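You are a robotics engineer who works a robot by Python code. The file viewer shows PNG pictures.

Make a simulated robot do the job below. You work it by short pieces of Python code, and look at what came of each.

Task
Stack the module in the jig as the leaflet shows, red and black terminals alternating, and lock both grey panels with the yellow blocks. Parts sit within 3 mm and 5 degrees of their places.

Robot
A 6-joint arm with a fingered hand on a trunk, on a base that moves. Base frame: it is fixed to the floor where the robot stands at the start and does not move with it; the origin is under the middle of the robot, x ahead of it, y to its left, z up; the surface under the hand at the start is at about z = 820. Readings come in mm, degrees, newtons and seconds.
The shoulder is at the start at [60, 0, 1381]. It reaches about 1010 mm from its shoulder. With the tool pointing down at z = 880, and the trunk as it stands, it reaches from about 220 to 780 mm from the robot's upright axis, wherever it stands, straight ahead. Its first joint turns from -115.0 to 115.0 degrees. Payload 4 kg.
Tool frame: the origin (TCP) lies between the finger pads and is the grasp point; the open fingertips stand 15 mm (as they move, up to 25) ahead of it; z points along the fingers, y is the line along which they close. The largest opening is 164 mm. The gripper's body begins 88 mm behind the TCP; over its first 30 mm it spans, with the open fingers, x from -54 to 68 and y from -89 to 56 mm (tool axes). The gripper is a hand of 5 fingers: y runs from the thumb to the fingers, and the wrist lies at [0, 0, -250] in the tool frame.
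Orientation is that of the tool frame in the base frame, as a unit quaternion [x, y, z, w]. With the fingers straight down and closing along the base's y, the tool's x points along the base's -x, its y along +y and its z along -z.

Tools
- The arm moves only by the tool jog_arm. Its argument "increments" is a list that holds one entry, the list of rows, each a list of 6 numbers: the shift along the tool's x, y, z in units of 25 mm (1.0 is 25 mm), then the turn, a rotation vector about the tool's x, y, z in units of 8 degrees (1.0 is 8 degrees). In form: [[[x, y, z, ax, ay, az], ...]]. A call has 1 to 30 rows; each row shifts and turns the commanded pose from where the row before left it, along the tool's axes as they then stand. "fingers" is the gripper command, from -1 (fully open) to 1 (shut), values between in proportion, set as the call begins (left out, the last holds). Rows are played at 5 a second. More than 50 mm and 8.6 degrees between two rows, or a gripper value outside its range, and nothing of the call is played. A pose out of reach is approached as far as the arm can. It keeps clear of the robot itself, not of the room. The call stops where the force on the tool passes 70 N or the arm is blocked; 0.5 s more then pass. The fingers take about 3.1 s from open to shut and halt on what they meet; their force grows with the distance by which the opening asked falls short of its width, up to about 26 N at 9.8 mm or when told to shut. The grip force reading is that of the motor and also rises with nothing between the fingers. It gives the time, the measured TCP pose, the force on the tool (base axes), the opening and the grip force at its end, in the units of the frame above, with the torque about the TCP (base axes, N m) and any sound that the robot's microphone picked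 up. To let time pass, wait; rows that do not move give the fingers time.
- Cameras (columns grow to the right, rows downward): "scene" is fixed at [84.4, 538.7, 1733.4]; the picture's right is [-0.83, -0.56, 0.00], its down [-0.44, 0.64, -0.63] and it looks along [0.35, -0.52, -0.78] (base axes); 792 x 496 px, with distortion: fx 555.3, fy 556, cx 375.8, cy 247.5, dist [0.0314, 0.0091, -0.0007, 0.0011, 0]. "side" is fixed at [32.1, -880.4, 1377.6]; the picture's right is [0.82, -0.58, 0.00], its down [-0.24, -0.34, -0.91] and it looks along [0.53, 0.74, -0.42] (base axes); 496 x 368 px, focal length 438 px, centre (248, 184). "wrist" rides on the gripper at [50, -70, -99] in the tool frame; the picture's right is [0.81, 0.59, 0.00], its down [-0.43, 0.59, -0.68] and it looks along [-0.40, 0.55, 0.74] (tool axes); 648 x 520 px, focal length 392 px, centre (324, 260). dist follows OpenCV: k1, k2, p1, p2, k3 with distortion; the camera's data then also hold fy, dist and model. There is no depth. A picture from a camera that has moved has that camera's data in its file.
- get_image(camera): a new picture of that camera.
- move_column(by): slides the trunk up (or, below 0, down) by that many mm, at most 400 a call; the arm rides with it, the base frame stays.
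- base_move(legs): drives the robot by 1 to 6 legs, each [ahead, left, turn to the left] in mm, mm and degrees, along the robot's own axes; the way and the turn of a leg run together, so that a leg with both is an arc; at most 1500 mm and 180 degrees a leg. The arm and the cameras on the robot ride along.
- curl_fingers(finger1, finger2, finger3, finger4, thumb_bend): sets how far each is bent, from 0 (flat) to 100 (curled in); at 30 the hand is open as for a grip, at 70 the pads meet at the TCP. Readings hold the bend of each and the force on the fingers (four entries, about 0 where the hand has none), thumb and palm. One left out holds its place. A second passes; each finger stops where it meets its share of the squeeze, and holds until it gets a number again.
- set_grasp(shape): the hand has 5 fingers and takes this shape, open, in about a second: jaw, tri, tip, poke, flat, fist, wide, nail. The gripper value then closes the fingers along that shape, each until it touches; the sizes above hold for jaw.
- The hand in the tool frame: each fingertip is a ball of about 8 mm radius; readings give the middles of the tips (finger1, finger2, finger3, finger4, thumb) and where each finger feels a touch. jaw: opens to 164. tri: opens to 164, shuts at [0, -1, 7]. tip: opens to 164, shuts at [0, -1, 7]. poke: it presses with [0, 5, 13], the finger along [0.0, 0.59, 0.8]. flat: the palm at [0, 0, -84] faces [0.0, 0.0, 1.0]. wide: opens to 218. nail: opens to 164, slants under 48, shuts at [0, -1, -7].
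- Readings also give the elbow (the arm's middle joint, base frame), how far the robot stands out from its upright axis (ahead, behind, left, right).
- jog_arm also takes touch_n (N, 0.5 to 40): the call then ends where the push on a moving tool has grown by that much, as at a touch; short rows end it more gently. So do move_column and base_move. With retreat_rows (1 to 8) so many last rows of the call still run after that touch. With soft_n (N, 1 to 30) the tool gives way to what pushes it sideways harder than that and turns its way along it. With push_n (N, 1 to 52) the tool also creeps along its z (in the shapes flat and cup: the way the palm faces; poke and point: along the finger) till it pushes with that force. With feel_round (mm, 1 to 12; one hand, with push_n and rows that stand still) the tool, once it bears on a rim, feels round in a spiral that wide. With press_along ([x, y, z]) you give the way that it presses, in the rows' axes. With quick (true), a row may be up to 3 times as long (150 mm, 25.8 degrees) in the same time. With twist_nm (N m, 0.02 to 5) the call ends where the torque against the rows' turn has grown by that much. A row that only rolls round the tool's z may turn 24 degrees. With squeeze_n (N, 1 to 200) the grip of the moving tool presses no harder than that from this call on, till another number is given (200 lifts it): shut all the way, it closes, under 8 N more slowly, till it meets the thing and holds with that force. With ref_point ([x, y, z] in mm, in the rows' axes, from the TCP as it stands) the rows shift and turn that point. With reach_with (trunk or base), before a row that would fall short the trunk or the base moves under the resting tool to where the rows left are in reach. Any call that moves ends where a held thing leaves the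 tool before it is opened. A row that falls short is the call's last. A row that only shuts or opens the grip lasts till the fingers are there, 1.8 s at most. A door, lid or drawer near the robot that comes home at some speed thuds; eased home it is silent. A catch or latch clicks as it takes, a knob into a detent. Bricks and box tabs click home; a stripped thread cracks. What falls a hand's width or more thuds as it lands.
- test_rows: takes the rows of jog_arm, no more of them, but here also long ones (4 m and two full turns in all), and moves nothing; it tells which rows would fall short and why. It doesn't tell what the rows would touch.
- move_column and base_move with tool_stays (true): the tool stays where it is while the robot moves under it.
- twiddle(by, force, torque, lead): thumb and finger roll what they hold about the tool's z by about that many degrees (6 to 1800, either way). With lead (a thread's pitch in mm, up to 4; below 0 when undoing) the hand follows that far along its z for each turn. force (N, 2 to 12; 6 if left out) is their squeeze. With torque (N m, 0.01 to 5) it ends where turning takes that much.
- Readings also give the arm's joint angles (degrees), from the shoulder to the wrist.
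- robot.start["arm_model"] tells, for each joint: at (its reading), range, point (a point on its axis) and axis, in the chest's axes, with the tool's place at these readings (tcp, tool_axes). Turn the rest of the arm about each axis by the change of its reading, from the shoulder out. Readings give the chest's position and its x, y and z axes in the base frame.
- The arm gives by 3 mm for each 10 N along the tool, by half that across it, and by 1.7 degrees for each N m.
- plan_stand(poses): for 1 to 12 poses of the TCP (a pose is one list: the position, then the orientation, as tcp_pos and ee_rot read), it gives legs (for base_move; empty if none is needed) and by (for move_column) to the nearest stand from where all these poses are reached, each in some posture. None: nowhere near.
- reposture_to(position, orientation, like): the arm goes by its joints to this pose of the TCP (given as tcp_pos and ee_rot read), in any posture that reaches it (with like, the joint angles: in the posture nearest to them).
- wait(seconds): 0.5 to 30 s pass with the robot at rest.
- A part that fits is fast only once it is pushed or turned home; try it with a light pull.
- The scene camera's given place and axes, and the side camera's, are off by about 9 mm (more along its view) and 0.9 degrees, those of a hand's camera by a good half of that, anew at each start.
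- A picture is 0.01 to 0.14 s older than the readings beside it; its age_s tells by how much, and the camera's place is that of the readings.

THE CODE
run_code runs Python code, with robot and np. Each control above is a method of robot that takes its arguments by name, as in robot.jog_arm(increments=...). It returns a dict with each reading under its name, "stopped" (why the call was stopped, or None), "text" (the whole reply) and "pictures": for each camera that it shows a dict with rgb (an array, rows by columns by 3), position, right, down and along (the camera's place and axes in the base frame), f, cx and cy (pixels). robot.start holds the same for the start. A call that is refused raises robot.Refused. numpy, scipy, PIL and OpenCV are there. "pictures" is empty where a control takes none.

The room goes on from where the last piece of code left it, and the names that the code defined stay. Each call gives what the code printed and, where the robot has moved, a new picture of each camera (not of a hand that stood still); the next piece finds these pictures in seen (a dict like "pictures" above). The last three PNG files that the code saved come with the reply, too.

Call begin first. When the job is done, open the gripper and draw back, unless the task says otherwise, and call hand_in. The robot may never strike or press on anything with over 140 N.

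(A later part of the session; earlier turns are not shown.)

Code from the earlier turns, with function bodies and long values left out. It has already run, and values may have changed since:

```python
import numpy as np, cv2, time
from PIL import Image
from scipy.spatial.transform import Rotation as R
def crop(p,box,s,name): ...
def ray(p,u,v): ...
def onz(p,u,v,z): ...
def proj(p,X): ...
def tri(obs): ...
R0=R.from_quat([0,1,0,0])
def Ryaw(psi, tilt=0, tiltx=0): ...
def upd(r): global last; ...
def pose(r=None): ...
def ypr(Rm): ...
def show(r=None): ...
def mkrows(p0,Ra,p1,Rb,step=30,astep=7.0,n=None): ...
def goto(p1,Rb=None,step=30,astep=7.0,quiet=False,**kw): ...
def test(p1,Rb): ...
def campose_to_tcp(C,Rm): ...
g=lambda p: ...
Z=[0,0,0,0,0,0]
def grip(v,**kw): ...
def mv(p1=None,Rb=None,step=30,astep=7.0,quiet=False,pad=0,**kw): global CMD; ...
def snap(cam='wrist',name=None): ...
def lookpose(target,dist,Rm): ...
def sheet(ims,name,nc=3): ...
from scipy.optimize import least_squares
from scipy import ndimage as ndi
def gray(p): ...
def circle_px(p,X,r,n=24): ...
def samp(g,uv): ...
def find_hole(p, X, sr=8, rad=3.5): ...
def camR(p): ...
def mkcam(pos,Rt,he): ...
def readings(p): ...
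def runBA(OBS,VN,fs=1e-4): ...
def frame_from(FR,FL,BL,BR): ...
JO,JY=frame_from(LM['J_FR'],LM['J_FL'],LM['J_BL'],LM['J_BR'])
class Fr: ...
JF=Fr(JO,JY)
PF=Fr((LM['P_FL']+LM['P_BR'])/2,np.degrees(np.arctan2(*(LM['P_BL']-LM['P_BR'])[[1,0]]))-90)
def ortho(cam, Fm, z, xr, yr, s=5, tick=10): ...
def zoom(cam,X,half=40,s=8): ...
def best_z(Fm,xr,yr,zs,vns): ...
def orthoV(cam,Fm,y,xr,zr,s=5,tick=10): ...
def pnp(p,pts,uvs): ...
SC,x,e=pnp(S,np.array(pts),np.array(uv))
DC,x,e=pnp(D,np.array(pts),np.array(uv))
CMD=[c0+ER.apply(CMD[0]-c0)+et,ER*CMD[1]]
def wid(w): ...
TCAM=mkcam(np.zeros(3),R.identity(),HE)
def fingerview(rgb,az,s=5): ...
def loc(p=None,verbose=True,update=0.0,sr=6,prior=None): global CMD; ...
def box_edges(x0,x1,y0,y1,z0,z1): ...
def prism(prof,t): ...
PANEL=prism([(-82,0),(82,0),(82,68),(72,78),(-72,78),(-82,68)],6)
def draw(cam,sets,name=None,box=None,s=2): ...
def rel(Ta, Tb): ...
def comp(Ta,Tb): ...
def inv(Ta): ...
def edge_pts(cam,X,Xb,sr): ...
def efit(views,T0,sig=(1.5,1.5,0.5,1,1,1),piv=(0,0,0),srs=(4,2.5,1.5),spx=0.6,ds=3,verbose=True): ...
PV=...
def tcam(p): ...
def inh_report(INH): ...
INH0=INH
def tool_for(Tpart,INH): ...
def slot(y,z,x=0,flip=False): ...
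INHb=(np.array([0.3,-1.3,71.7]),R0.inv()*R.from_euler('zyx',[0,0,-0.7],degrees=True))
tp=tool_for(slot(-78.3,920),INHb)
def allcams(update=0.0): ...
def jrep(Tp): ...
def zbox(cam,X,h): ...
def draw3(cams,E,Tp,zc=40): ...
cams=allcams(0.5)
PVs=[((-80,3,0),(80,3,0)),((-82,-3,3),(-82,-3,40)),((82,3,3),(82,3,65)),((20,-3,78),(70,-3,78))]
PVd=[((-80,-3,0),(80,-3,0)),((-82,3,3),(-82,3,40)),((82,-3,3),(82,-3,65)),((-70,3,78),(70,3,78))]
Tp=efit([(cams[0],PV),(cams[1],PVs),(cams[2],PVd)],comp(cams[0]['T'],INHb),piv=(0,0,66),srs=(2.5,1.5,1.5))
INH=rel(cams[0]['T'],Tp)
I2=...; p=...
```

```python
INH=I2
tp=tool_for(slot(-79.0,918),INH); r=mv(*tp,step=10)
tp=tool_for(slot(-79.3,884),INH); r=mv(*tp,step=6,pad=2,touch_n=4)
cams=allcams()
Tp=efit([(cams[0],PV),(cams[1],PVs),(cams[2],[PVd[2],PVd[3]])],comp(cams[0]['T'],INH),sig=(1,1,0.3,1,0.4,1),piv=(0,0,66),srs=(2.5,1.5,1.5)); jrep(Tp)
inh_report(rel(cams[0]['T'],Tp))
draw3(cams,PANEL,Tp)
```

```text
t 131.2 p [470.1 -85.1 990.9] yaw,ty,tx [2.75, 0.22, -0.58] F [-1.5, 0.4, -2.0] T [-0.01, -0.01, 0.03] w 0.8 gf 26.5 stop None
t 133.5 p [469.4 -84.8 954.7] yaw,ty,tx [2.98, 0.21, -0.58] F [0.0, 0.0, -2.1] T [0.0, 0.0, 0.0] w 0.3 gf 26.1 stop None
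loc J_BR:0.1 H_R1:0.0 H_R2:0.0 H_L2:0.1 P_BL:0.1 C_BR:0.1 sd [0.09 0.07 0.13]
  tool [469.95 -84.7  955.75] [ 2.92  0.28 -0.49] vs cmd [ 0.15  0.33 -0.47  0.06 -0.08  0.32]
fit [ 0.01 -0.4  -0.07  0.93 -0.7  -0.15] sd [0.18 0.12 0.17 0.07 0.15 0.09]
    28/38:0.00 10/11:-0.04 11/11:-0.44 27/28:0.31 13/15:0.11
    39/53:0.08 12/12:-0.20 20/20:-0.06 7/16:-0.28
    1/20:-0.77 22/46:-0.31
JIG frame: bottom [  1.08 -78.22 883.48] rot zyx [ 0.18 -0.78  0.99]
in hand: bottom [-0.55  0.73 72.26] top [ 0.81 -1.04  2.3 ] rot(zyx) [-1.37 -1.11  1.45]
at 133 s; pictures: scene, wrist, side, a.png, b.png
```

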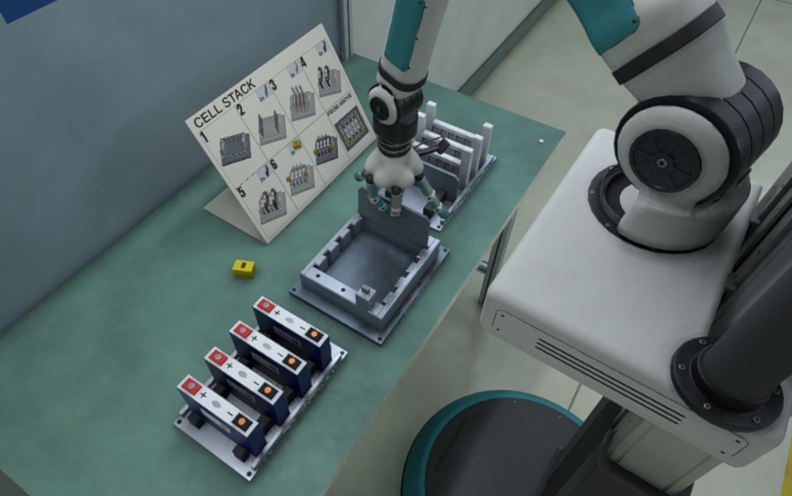

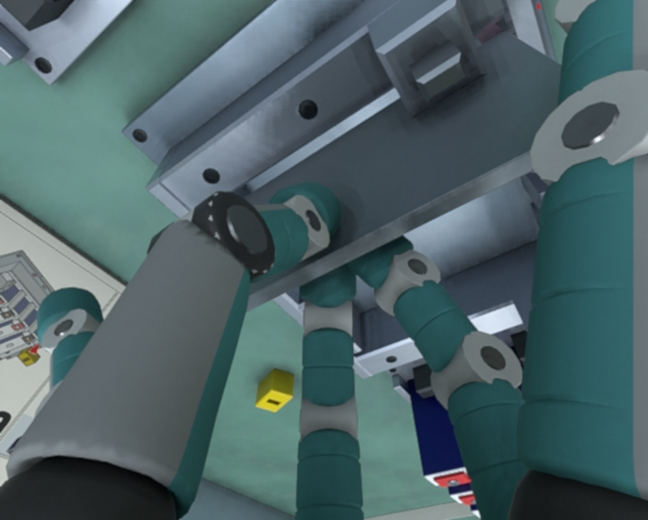

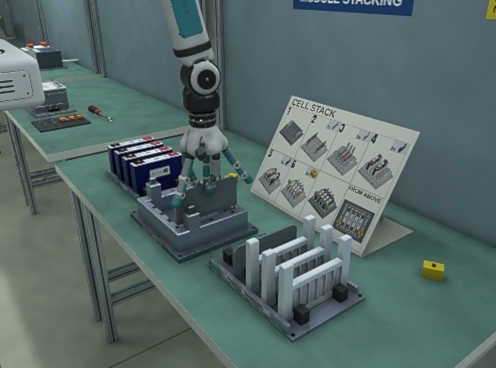

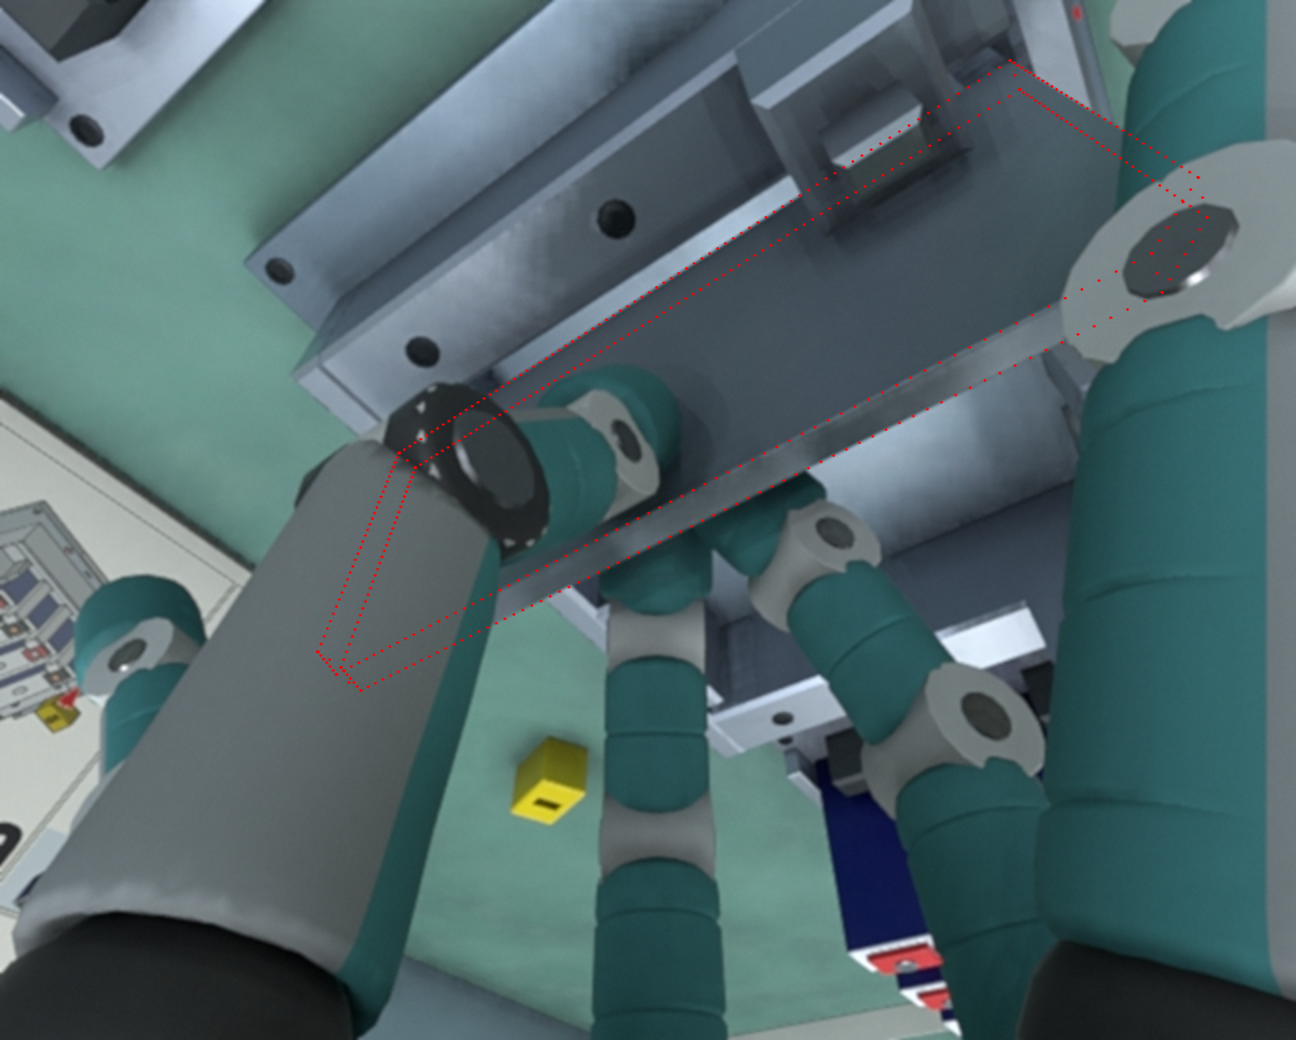

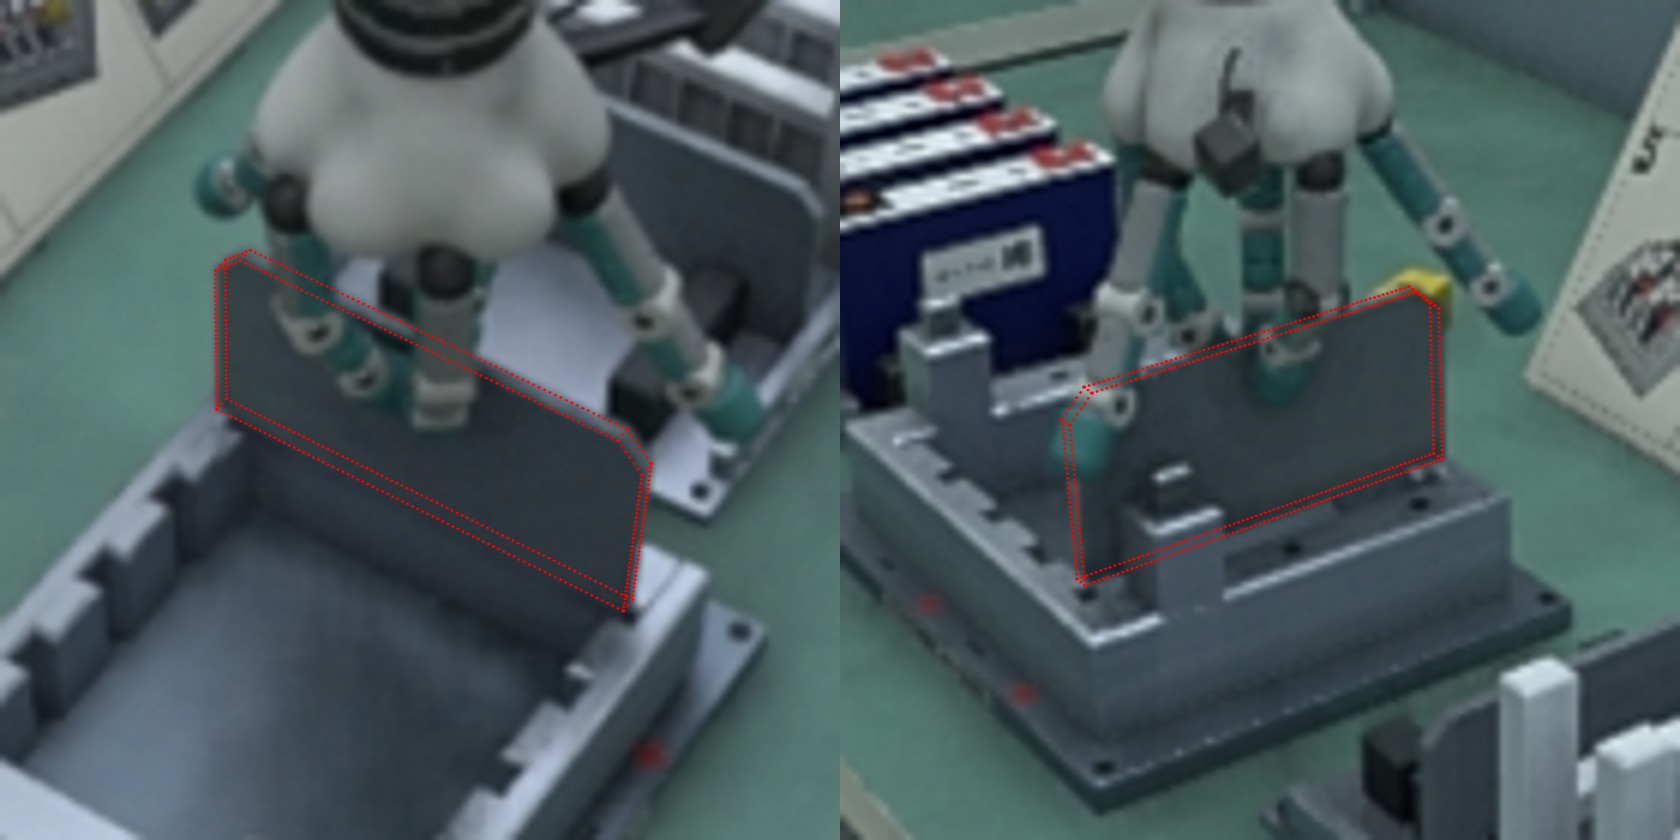

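```python
def nudge(dx=0,dy=0,dz=0,dyaw=0,dty=0,dtx=0,piv=None,**kw):
    # shift in jig axes, turn about pivot (world point, default TCP)
    dR=JF.R*R.from_euler('zyx',[dyaw,dty,dtx],degrees=True)*JF.R.inv()
    piv=CMD[0] if piv is None else piv
    return mv(piv+dR.apply(CMD[0]-piv)+JF.R.apply([dx,dy,dz]),dR*CMD[1],**kw)
r=nudge(-0.9,-1.2,-2,dty=0.4,piv=Tp[0],pad=1)
r=nudge(dz=-14,step=2,pad=2,touch_n=4); print(r.get('mean force'))
cams=allcams()
INH=rel(cams[0]['T'],Tp)
```

```text
t 134.4 p [468.7 -85.3 953.9] yaw,ty,tx [2.98, 0.67, -0.7] F [0.3, 0.4, -1.7] T [0.02, 0.0, 0.05] w 0.3 gf 25.9 stop None
t 136.7 p [470.1 -87.1 939.8] yaw,ty,tx [2.87, 0.78, -0.71] F [-0.5, 1.1, -0.8] T [0.02, 0.0, 0.01] w 0.6 gf 26.4 stop None
[0.04, 1.54, -1.92]
loc J_BR:0.1 H_R1:0.0 H_L2:0.1 P_BL:0.0 sd [0.09 0.08 0.15]
  tool [469.19 -85.96 940.26] [ 2.92  0.77 -0.75] vs cmd [-0.25  0.28  0.04 -0.19  0.01  0.32]
at 137 s; pictures: scene, wrist, side
```

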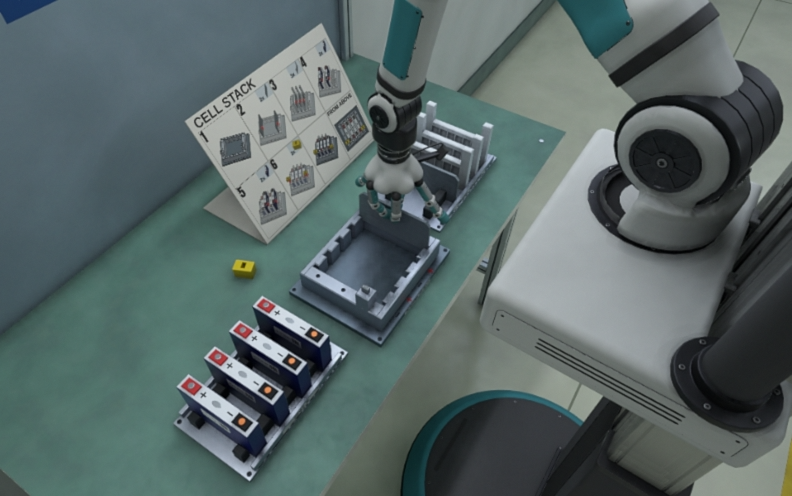

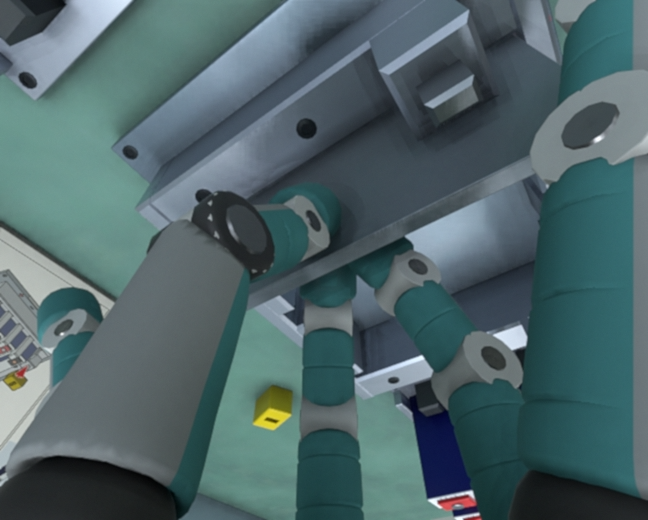

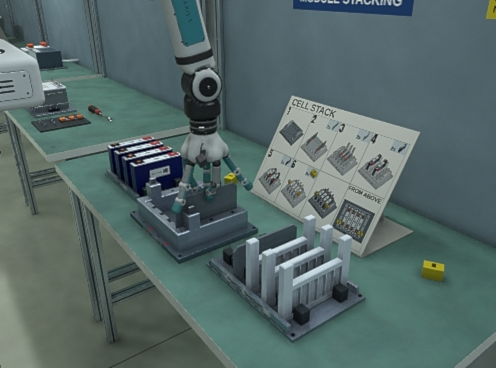

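```python
r=nudge(dy=0.7,dz=-26,step=3,pad=2,touch_n=5); print(r.get('mean force'))
C0=CMD[0].copy()
r=nudge(dz=-12,step=1.5,pad=2,touch_n=5); print(r['text'])
cam=loc()
```

```text
t 139.4 p [469.  -87.1 913.3] yaw,ty,tx [2.98, 0.67, -0.7] F [0.5, 1.2, -2.6] T [-0.02, -0.02, 0.0] w 0.7 gf 26.3 stop None
[0.36, 0.5, -2.16]
t 141.5 p [469.2 -85.6 905.5] yaw,ty,tx [2.98, 0.78, -0.71] F [0.3, -0.2, 0.1] T [0.03, 0.01, -0.01] w 0.7 gf 26.0 stop stopped in row 8: the force on the tool changed by as much as was asked; the commanded pose now lies on the row's line, as far along as the tool got
clock: 141.5
tcp_pos: [469.2, -85.6, 905.5]
ee_rot: [-0.026, 1.0, -0.006, -0.007]
force: [0.3, -0.2, 0.1]
torque: [0.03, 0.01, -0.01]
width: 0.7
gripper_force: 26.0
shape: tri
bend: [20.0, 69.0, 70.0, 18.0, 70.0]
finger forces: [0.0, 13.4, 23.5, 0.0, 29.1, 0.0]
fingertips: [[95.2, -30.9, 2.8], [7.2, 6.9, 6.9], [-5.5, 6.0, 6.5], [-98.0, -31.8, 1.2], [0.2, -9.3, 6.8]]
touch: [-, [4.7, 2.7, 7.3], [-3.7, 2.7, 6.1], -, [-0.5, -3.7, 7.1]]
joint angles: [11.4, 55.6, 0.0, 114.9, -4.9, 10.1, -99.6]
elbow: [367.1, -58.8, 1548.9]
joints allow a turn about the tool's z of: [270.0, -70.0]
trunk travel left (down, up): [-910.0, 80.0]
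robot x, y, heading: [2.5, -1.0, 0.0]
stands out: [581.0, 308.0, 308.0, 308.0]
chest position: [2.5, 0.2, 1380.8]
chest axes: [[1.0, 0.0, -0.0016], [0.0, 1.0, -0.0005], [0.0016, 0.0005, 1.0]]
stopped in row 8: the force on the tool changed by as much as was asked; the commanded pose now lies on the row's line, as far along as the tool got
loc J_BR:0.0 H_R1:0.0 H_L2:0.0 sd [0.07 0.07 0.16]
  tool [468.64 -85.33 905.99] [ 2.98  0.75 -0.79] vs cmd [-0.56  0.27  0.49 -0.08 -0.04 -0.01]
at 142 s; pictures: scene, wrist, side
```

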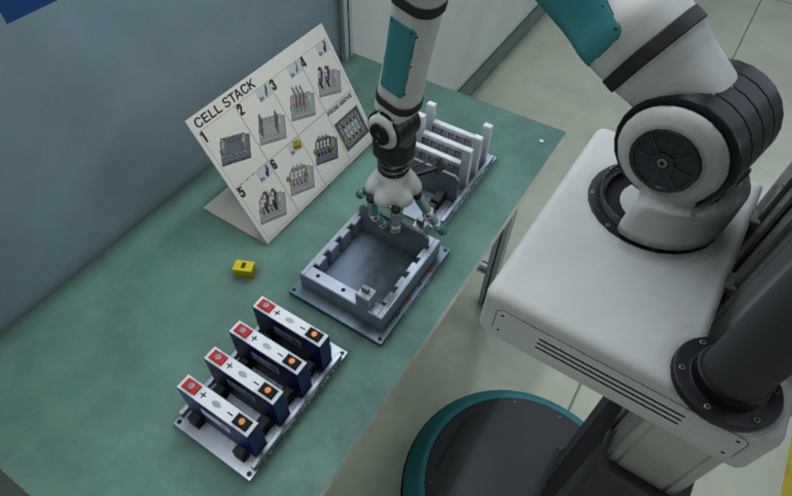

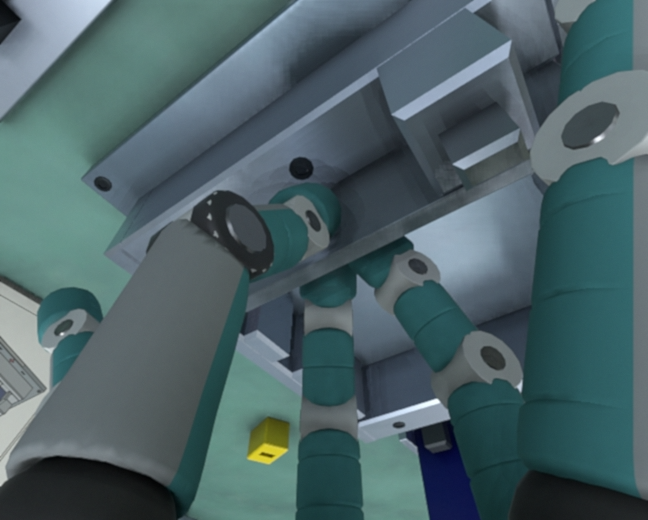

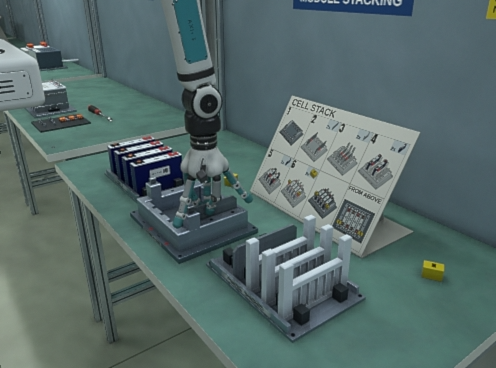

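```python
CMD=[cam['T'][0].copy(),cam['T'][1]]
r=grip(wid(24)); r=upd(robot.jog_arm(increments=[[Z]*2]))
r=nudge(dz=30,step=8)
r=mv(JF.w([0,-80,1010]),Ryaw(JY),pad=1)
cam=loc(update=0.7)
draw(cam,[(PANEL,slot(-79.6,833.6),(255,0,0))],'a.png')
gB=PF.w([0,48-1.0,905.5-12+7])
r=mv(JF.w([20,-150,1040]),Ryaw(-90))
r=mv(gB+[0,0,130],Ryaw(PF.yaw-180),pad=1)
cam=loc(update=0.7)
r=mv(gB+[0,0,28],Ryaw(PF.yaw-180),step=20,pad=1)
cam=loc(update=0.4)
FL=R.from_euler('z',-180,degrees=True)
draw(cam,[(PANEL,(PF.w([0,48,827.5]),PF.R),(255,0,0))],'b.png');
```

```text
t 144.9 p [469.2 -85.9 934. ] yaw,ty,tx [2.87, 0.67, -0.82] F [0.6, -0.4, 0.6] T [-0.01, -0.02, 0.0] w 25.5 gf 0.0 stop None
t 146.1 p [ 470.5  -86.1 1008.5] yaw,ty,tx [1.26, -0.11, 0.23] F [0.3, -0.3, -0.2] T [-0.04, -0.01, 0.01] w 25.5 gf 0.1 stop None
loc J_BR:0.1 H_R1:0.1 H_R2:0.1 H_L2:0.0 P_BL:0.0 C_BR:0.0 sd [0.16 0.11 0.17]
  tool [ 469.38  -86.7  1008.84] [1.23 0.   0.13] vs cmd [ 0.31 -0.33 -1.16  0.13  0.   -0.13]
t 149.4 p [ 490.3 -158.2 1039.9] yaw,ty,tx [-90.0, 0.0, 0.16] F [0.4, -0.2, 0.4] T [0.02, 0.01, -0.02] w 25.5 gf 0.1 stop None
t 152.4 p [ 502.8 -275.3 1029.7] yaw,ty,tx [-178.97, -0.0, -0.23] F [0.0, -0.6, -0.5] T [0.01, 0.01, 0.04] w 25.5 gf 0.0 stop None
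loc P_FL:0.0 sd [0.41 0.36 0.55]
  tool [ 503.26 -274.27 1030.17] [-178.94   -0.06   -0.09] vs cmd [-0.19 -1.09 -0.33 -0.09 -0.07 -0.28]
t 154.0 p [ 503.9 -274.7  928.6] yaw,ty,tx [-178.85, -0.0, -0.34] F [0.3, 0.9, 0.1] T [0.03, 0.02, -0.01] w 25.5 gf 0.0 stop None
loc P_FL:0.0 sd [0.4  0.26 0.5 ]
  tool [ 503.89 -273.32  928.77] [-178.84   -0.     -0.16] vs cmd [ 0.43 -0.14  0.27 -0.16 -0.   -0.18]
at 154 s; pictures: scene, wrist, side, a.png, b.png
```

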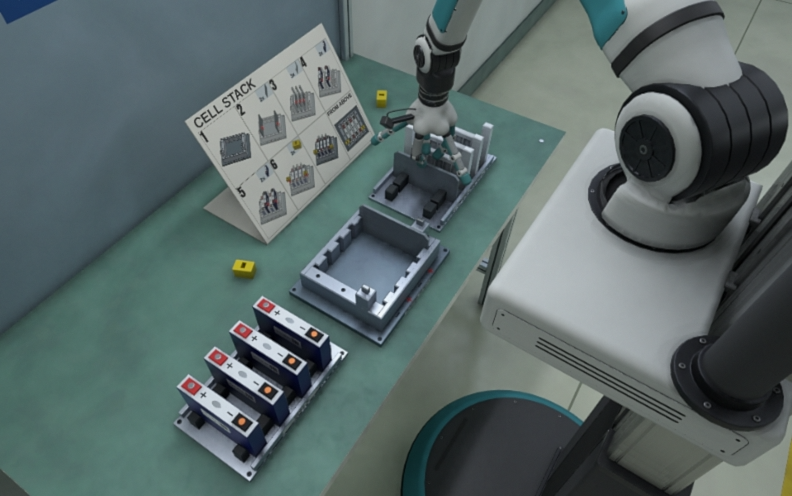

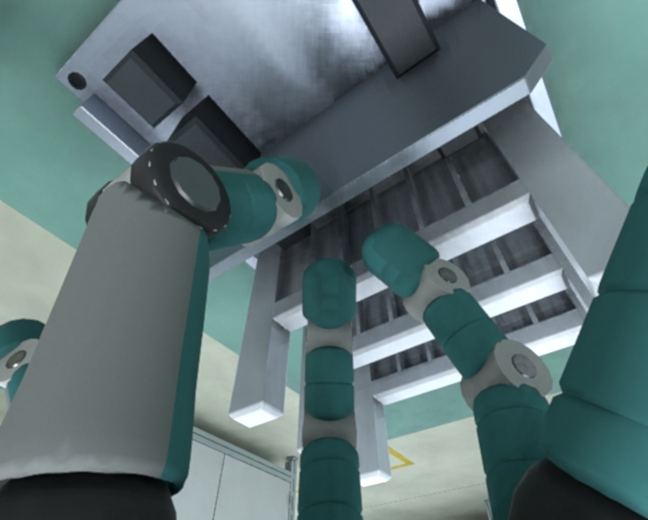

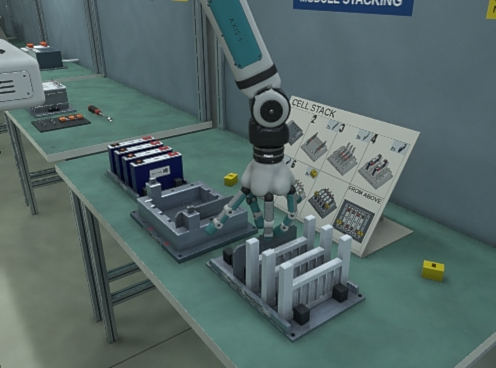

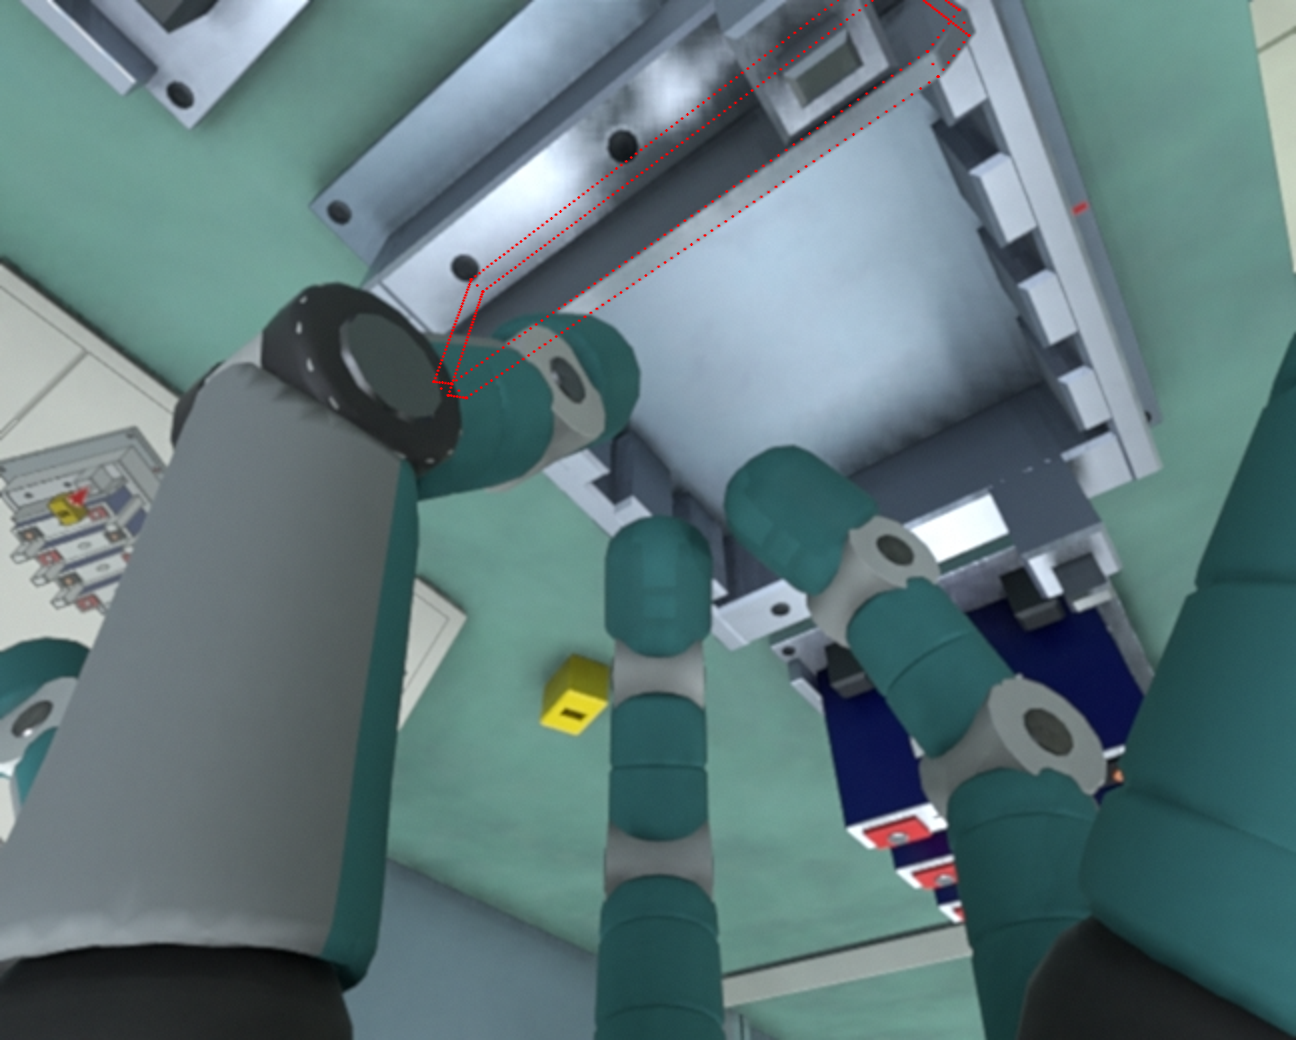

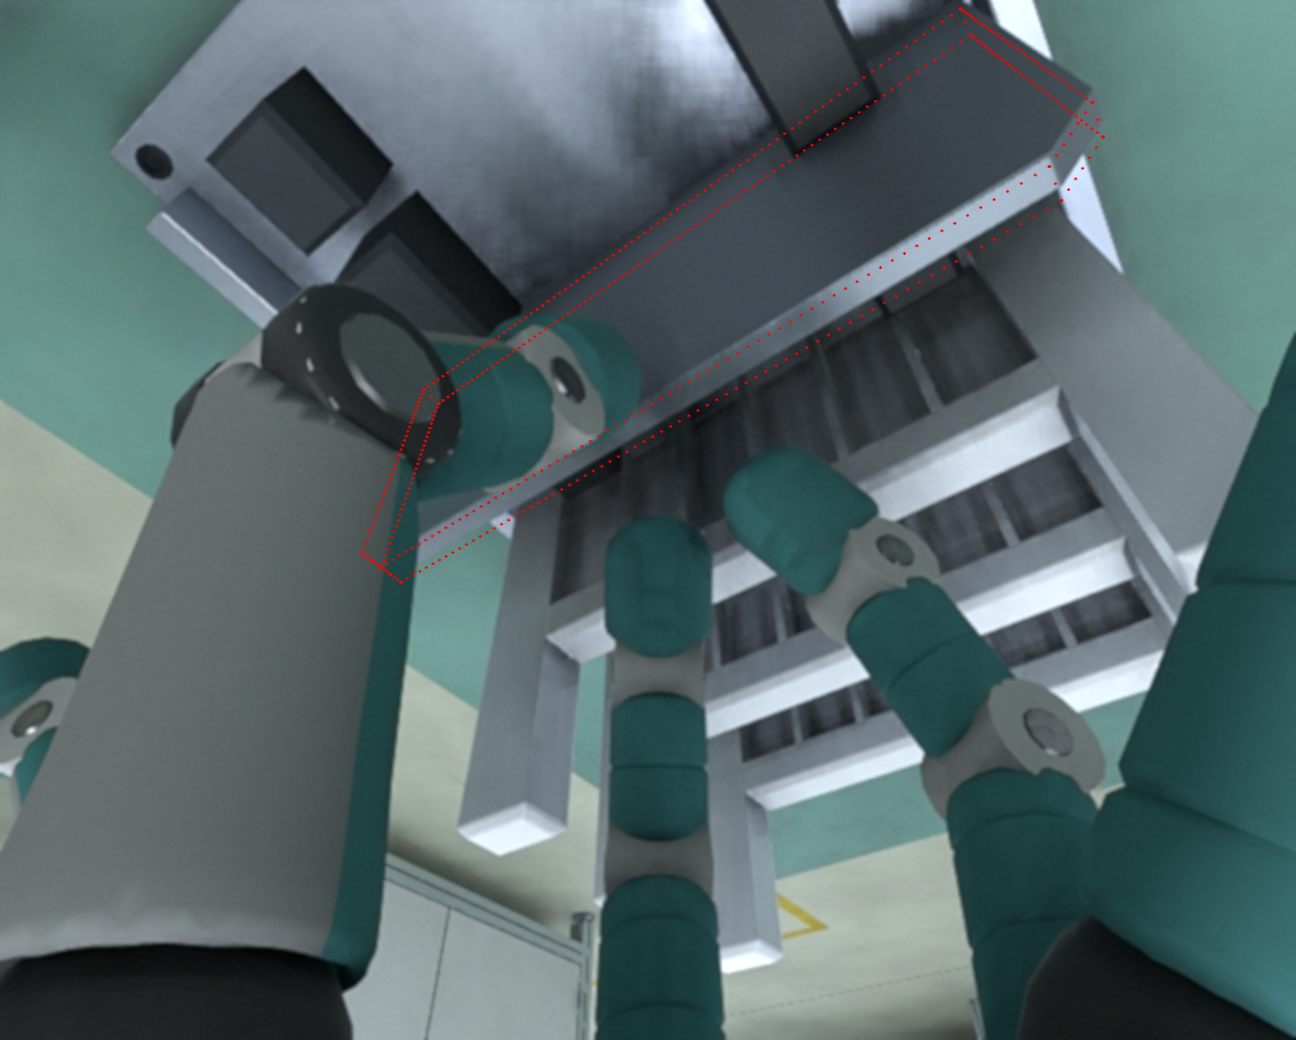

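```python
gB=PF.w([0,47.6,905.5-12+7])
r=mv(gB,step=10,pad=1,touch_n=5)
r=grip(1.0,squeeze_n=16); r=upd(robot.jog_arm(increments=[[Z]*3])); print(r['width'],r['finger forces'],r['fingertips'])
cam1=loc()
INH0=rel(cam1['T'],(PF.w([0,48,827.5]),PF.R*FL)); inh_report(INH0)
r=mv(gB+[0,0,40],step=6,touch_n=8)
r=mv(gB+[0,0,130],step=20,pad=3); print(r['mean force'])
p=snap('wrist')
INH=efit([(tcam(p),PV)],INH0,sig=(1,1.5,0.3,1.5,0.4,1),piv=(0,0,66)); inh_report(INH)
tp=tool_for(slot(78.3,955,flip=True),INH)
r=mv(*tp,step=20,pad=2)
cam=loc(update=0.7)
tp=tool_for(slot(78.3,920,flip=True),INH)
r=mv(*tp,step=10,pad=2)
cams=allcams(0.5)
flipseg=lambda S:[((-a[0],-a[1],a[2]),(-b[0],-b[1],b[2])) for a,b in S]
Tp=efit([(cams[0],PV),(cams[1],flipseg(PVs)),(cams[2],flipseg(PVd))],comp(cams[0]['T'],INH),piv=(0,0,66),srs=(3,2,1.5)); jrep(Tp)
inh_report(rel(cams[0]['T'],Tp))
draw3(cams,PANEL,Tp)
```

```text
t 155.6 p [ 502.7 -273.3  901.4] yaw,ty,tx [-178.85, -0.0, -0.34] F [-0.3, -0.1, 1.0] T [0.03, -0.02, 0.0] w 25.5 gf 0.1 stop None
2.6 [0.1, 11.5, 14.5, 0.0, 14.7, 0.0] [[89.2, -28.7, 4.5], [5.3, 6.6, 7.2], [-5.3, 5.5, 6.8], [-97.2, -31.8, 2.2], [-0.8, -10.0, 6.6]]
loc P_FL:0.0 sd [0.41 0.23 0.48]
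  tool [ 504.1  -272.63  900.66] [-178.85    0.01   -0.16] vs cmd [ 0.66 -0.05  0.16 -0.1   0.01 -0.11]
in hand: bottom [-0.64 -0.66 73.16] top [-0.66 -0.47  3.16] rot(zyx) [ 0.19  0.01 -0.16]
t 161.0 p [ 502.9 -273.9  940.9] yaw,ty,tx [-178.4, 0.35, 0.11] F [0.5, -0.6, -0.9] T [-0.01, 0.02, 0.0] w 2.6 gf 16.3 stop None
t 162.6 p [ 504.5 -272.7 1031.6] yaw,ty,tx [-178.4, 0.35, 0.11] F [0.4, 0.3, -3.0] T [0.0, 0.02, 0.01] w 2.4 gf 15.7 stop None
[-0.11, -0.1, -1.96]
fit [-1.66 -0.44  0.12 -1.8   0.29 -2.36] sd [0.26 0.21 0.28 0.11 0.2  0.15]
    29/38:-0.07 11/11:0.02 11/11:-0.27 26/28:0.17 15/15:0.05
in hand: bottom [ 1.39 -3.18 73.01] top [ 0.98 -0.78  3.05] rot(zyx) [-2.17  0.33 -1.96]
t 167.2 p [ 461.2   71.4 1029.7] yaw,ty,tx [-176.55, 0.41, -1.5] F [0.0, 0.1, -2.6] T [0.0, -0.02, -0.02] w 2.3 gf 15.9 stop None
loc J_FL:0.0 H_L1:0.0 sd [0.22 0.29 0.42]
  tool [ 462.67   71.86 1029.31] [-176.52    0.35   -1.63] vs cmd [-1.72  0.71  1.23  0.34  0.14 -0.06]
t 169.7 p [464.5  69.6 994.3] yaw,ty,tx [-176.44, 0.17, -2.07] F [1.2, -0.6, -2.2] T [0.0, 0.02, -0.01] w 1.4 gf 16.3 stop None
loc J_FL:0.0 H_L1:0.0 sd [0.17 0.25 0.4 ]
  tool [464.92  69.83 993.47] [-176.48    0.15   -2.04] vs cmd [ 0.54 -1.32  0.4  -0.07 -0.07 -0.01]
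fit [ 0.16 -0.71  0.18  1.36  0.42 -1.72] sd [0.19 0.14 0.16 0.07 0.15 0.1 ]
    38/38:0.04 11/11:0.07 9/11:-0.56 28/28:0.06 10/15:0.14
    52/53:0.16 2/12:0.54 20/20:-0.33 11/16:0.32
    50/53:-0.01 6/12:0.59 20/20:0.03 33/46:0.10
JIG frame: bottom [  0.89  76.01 920.6 ] rot zyx [178.27  -0.46  -1.43]
in hand: bottom [ 1.66 -2.29 72.84] top [ 0.83 -1.58  2.85] rot(zyx) [-3.89  0.68 -0.58]
at 170 s; pictures: scene, wrist, side, a.png, b.png
```

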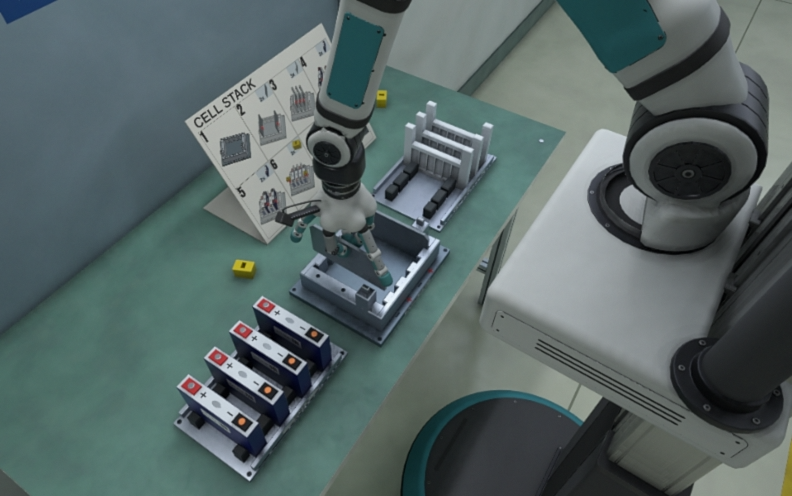

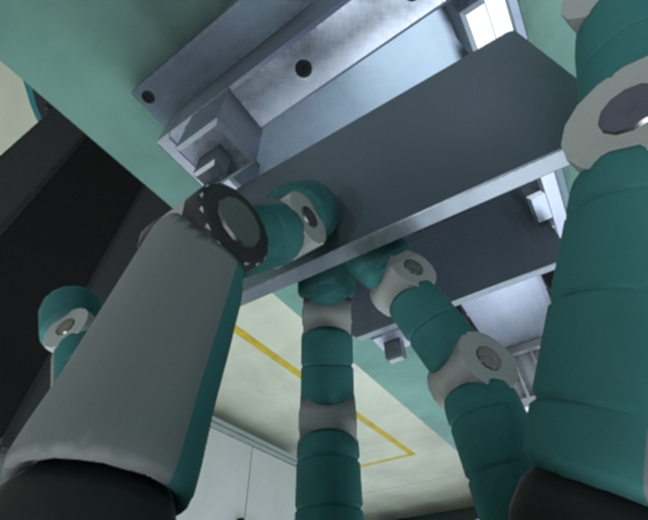

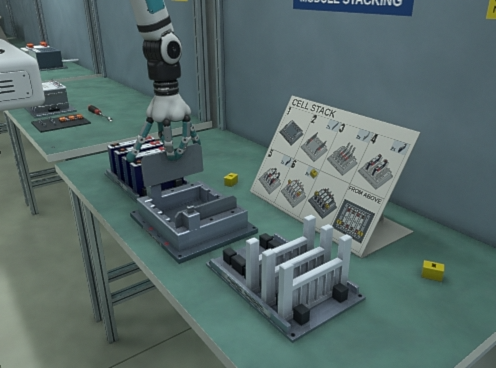

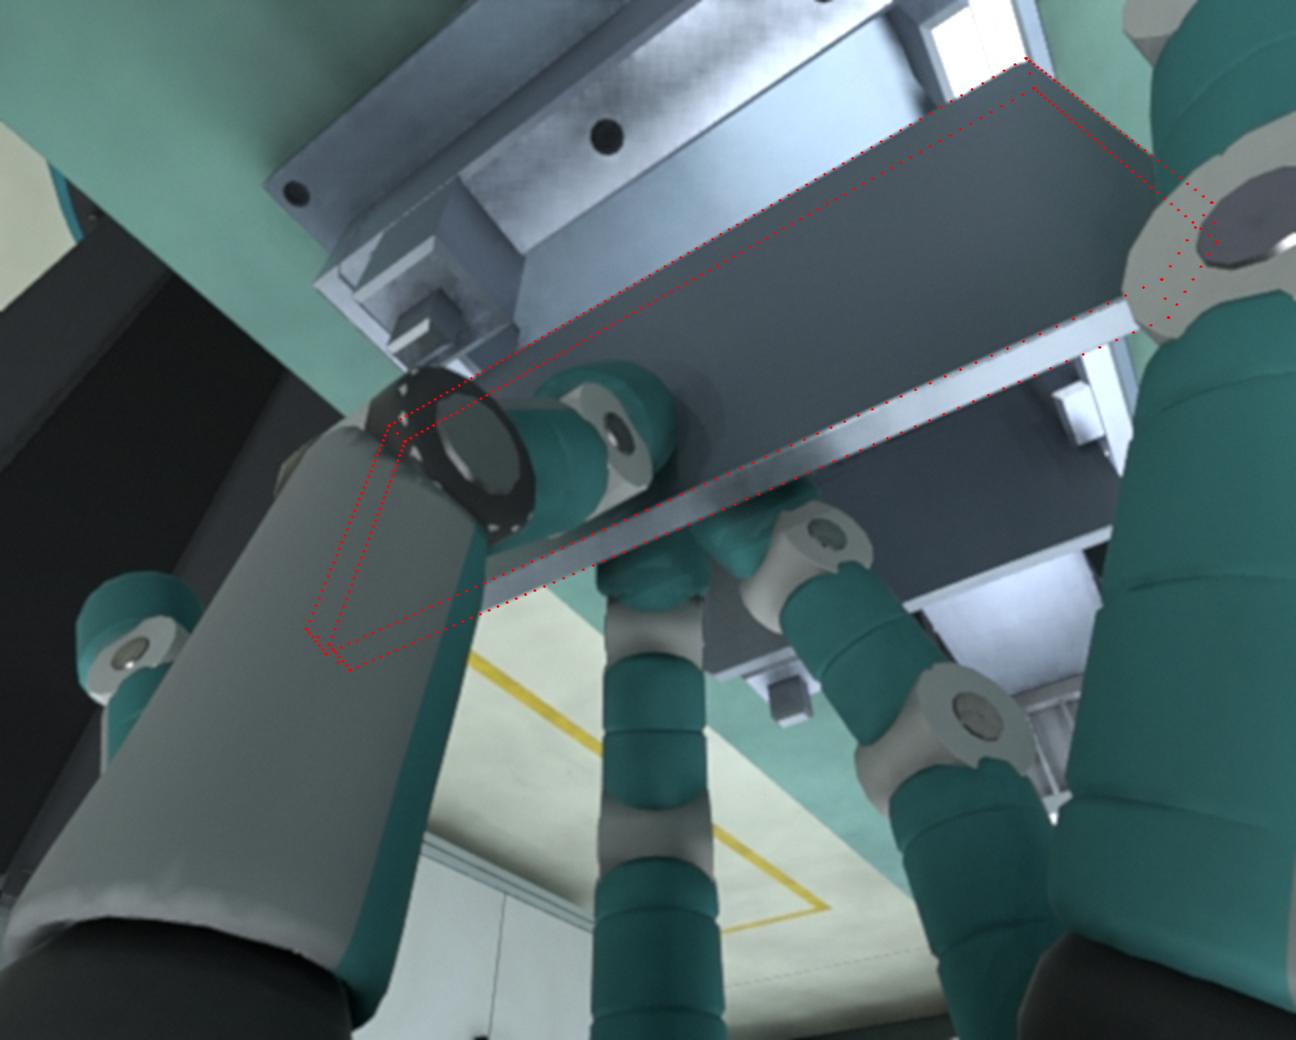

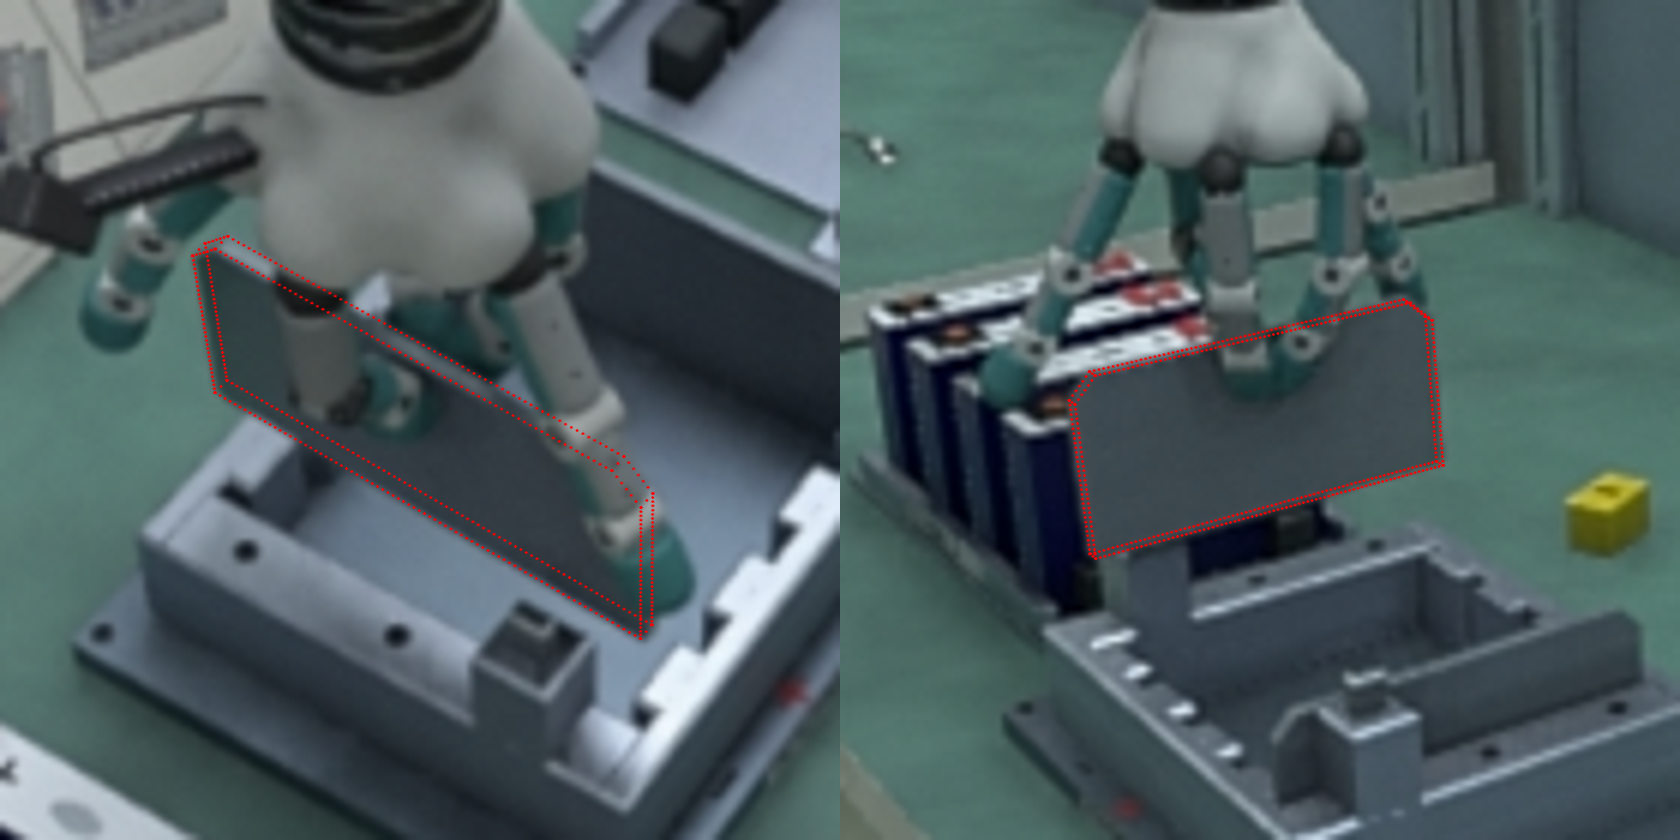

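```python
INH=rel(cams[0]['T'],Tp)
tp=tool_for(slot(78.5,919,flip=True),INH); r=mv(*tp,step=10,pad=3)
cams=allcams(0.5)
Tp=efit([(cams[0],PV),(cams[1],flipseg(PVs)),(cams[2],flipseg(PVd))],comp(cams[0]['T'],INH),piv=(0,0,66),srs=(3,2,1.5)); jrep(Tp)
INH=rel(cams[0]['T'],Tp); inh_report(INH)
tp=tool_for(slot(78.8,918,flip=True),INH); r=mv(*tp,step=10)
tp=tool_for(slot(79.0,884,flip=True),INH); r=mv(*tp,step=6,pad=2,touch_n=4); print(r.get('mean force'))
cams=allcams()
Tp=efit([(cams[0],PV),(cams[2],flipseg(PVd))],comp(cams[0]['T'],INH),sig=(1,1,0.3,1,0.4,1),piv=(0,0,66),srs=(2.5,1.5,1.5)); jrep(Tp)
inh_report(rel(cams[0]['T'],Tp))
draw3(cams,PANEL,Tp)
```

```text
t 171.0 p [464.2  70.1 991.4] yaw,ty,tx [-174.61, 0.65, -0.83] F [0.2, 0.0, -3.0] T [-0.02, 0.0, 0.0] w 1.7 gf 16.3 stop None
loc J_FL:0.1 H_L1:0.0 sd [0.17 0.24 0.4 ]
  tool [465.07  69.37 992.  ] [-174.63    0.54   -0.84] vs cmd [ 0.42 -1.1   0.13 -0.2  -0.09  0.11]
fit [ 0.17  0.   -0.28  0.11  0.11  0.14] sd [0.21 0.15 0.18 0.08 0.17 0.11]
    38/38:0.03 11/11:0.05 7/11:-0.59 27/28:0.08 11/15:0.41
    52/53:0.19 3/12:0.52 20/20:-0.35 8/16:0.32
    51/53:0.06 4/12:0.61 20/20:0.03 18/46:-0.31
JIG frame: bottom [  0.45  77.   918.84] rot zyx [-179.76   -0.19   -0.31]
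in hand: bottom [ 1.61 -2.17 73.12] top [ 0.66 -1.61  3.13] rot(zyx) [-3.76  0.78 -0.46]
t 171.7 p [464.5  69.9 990.7] yaw,ty,tx [-174.61, 1.01, -0.51] F [0.3, -0.5, -2.6] T [0.05, 0.0, 0.01] w 1.7 gf 15.9 stop None
t 173.9 p [464.   71.3 957.6] yaw,ty,tx [-174.61, 1.01, -0.51] F [1.1, 0.2, -1.4] T [-0.01, 0.0, -0.01] w 1.9 gf 16.1 stop None
[0.09, -0.16, -2.29]
loc J_FL:0.0 H_L1:0.0 sd [0.12 0.21 0.37]
  tool [464.48  71.35 956.86] [-174.63    0.87   -0.5 ] vs cmd [-0.34  0.4  -0.29  0.03  0.14  0.24]
fit [-0.41 -0.06 -0.08  0.43 -0.47  0.85] sd [0.19 0.12 0.16 0.07 0.15 0.1 ]
    36/38:-0.02 11/11:-0.01 11/11:-0.13 27/28:0.18 14/15:0.10
    51/53:-0.07 6/12:0.63 20/20:0.15 16/46:0.81
JIG frame: bottom [ -0.64  79.01 883.63] rot zyx [-178.91    0.6    -0.4 ]
in hand: bottom [ 1.46 -1.74 73.2 ] top [ 1.11 -1.66  3.2 ] rot(zyx) [-2.92  0.28 -0.06]
at 174 s; pictures: scene, wrist, side, a.png, b.png
```

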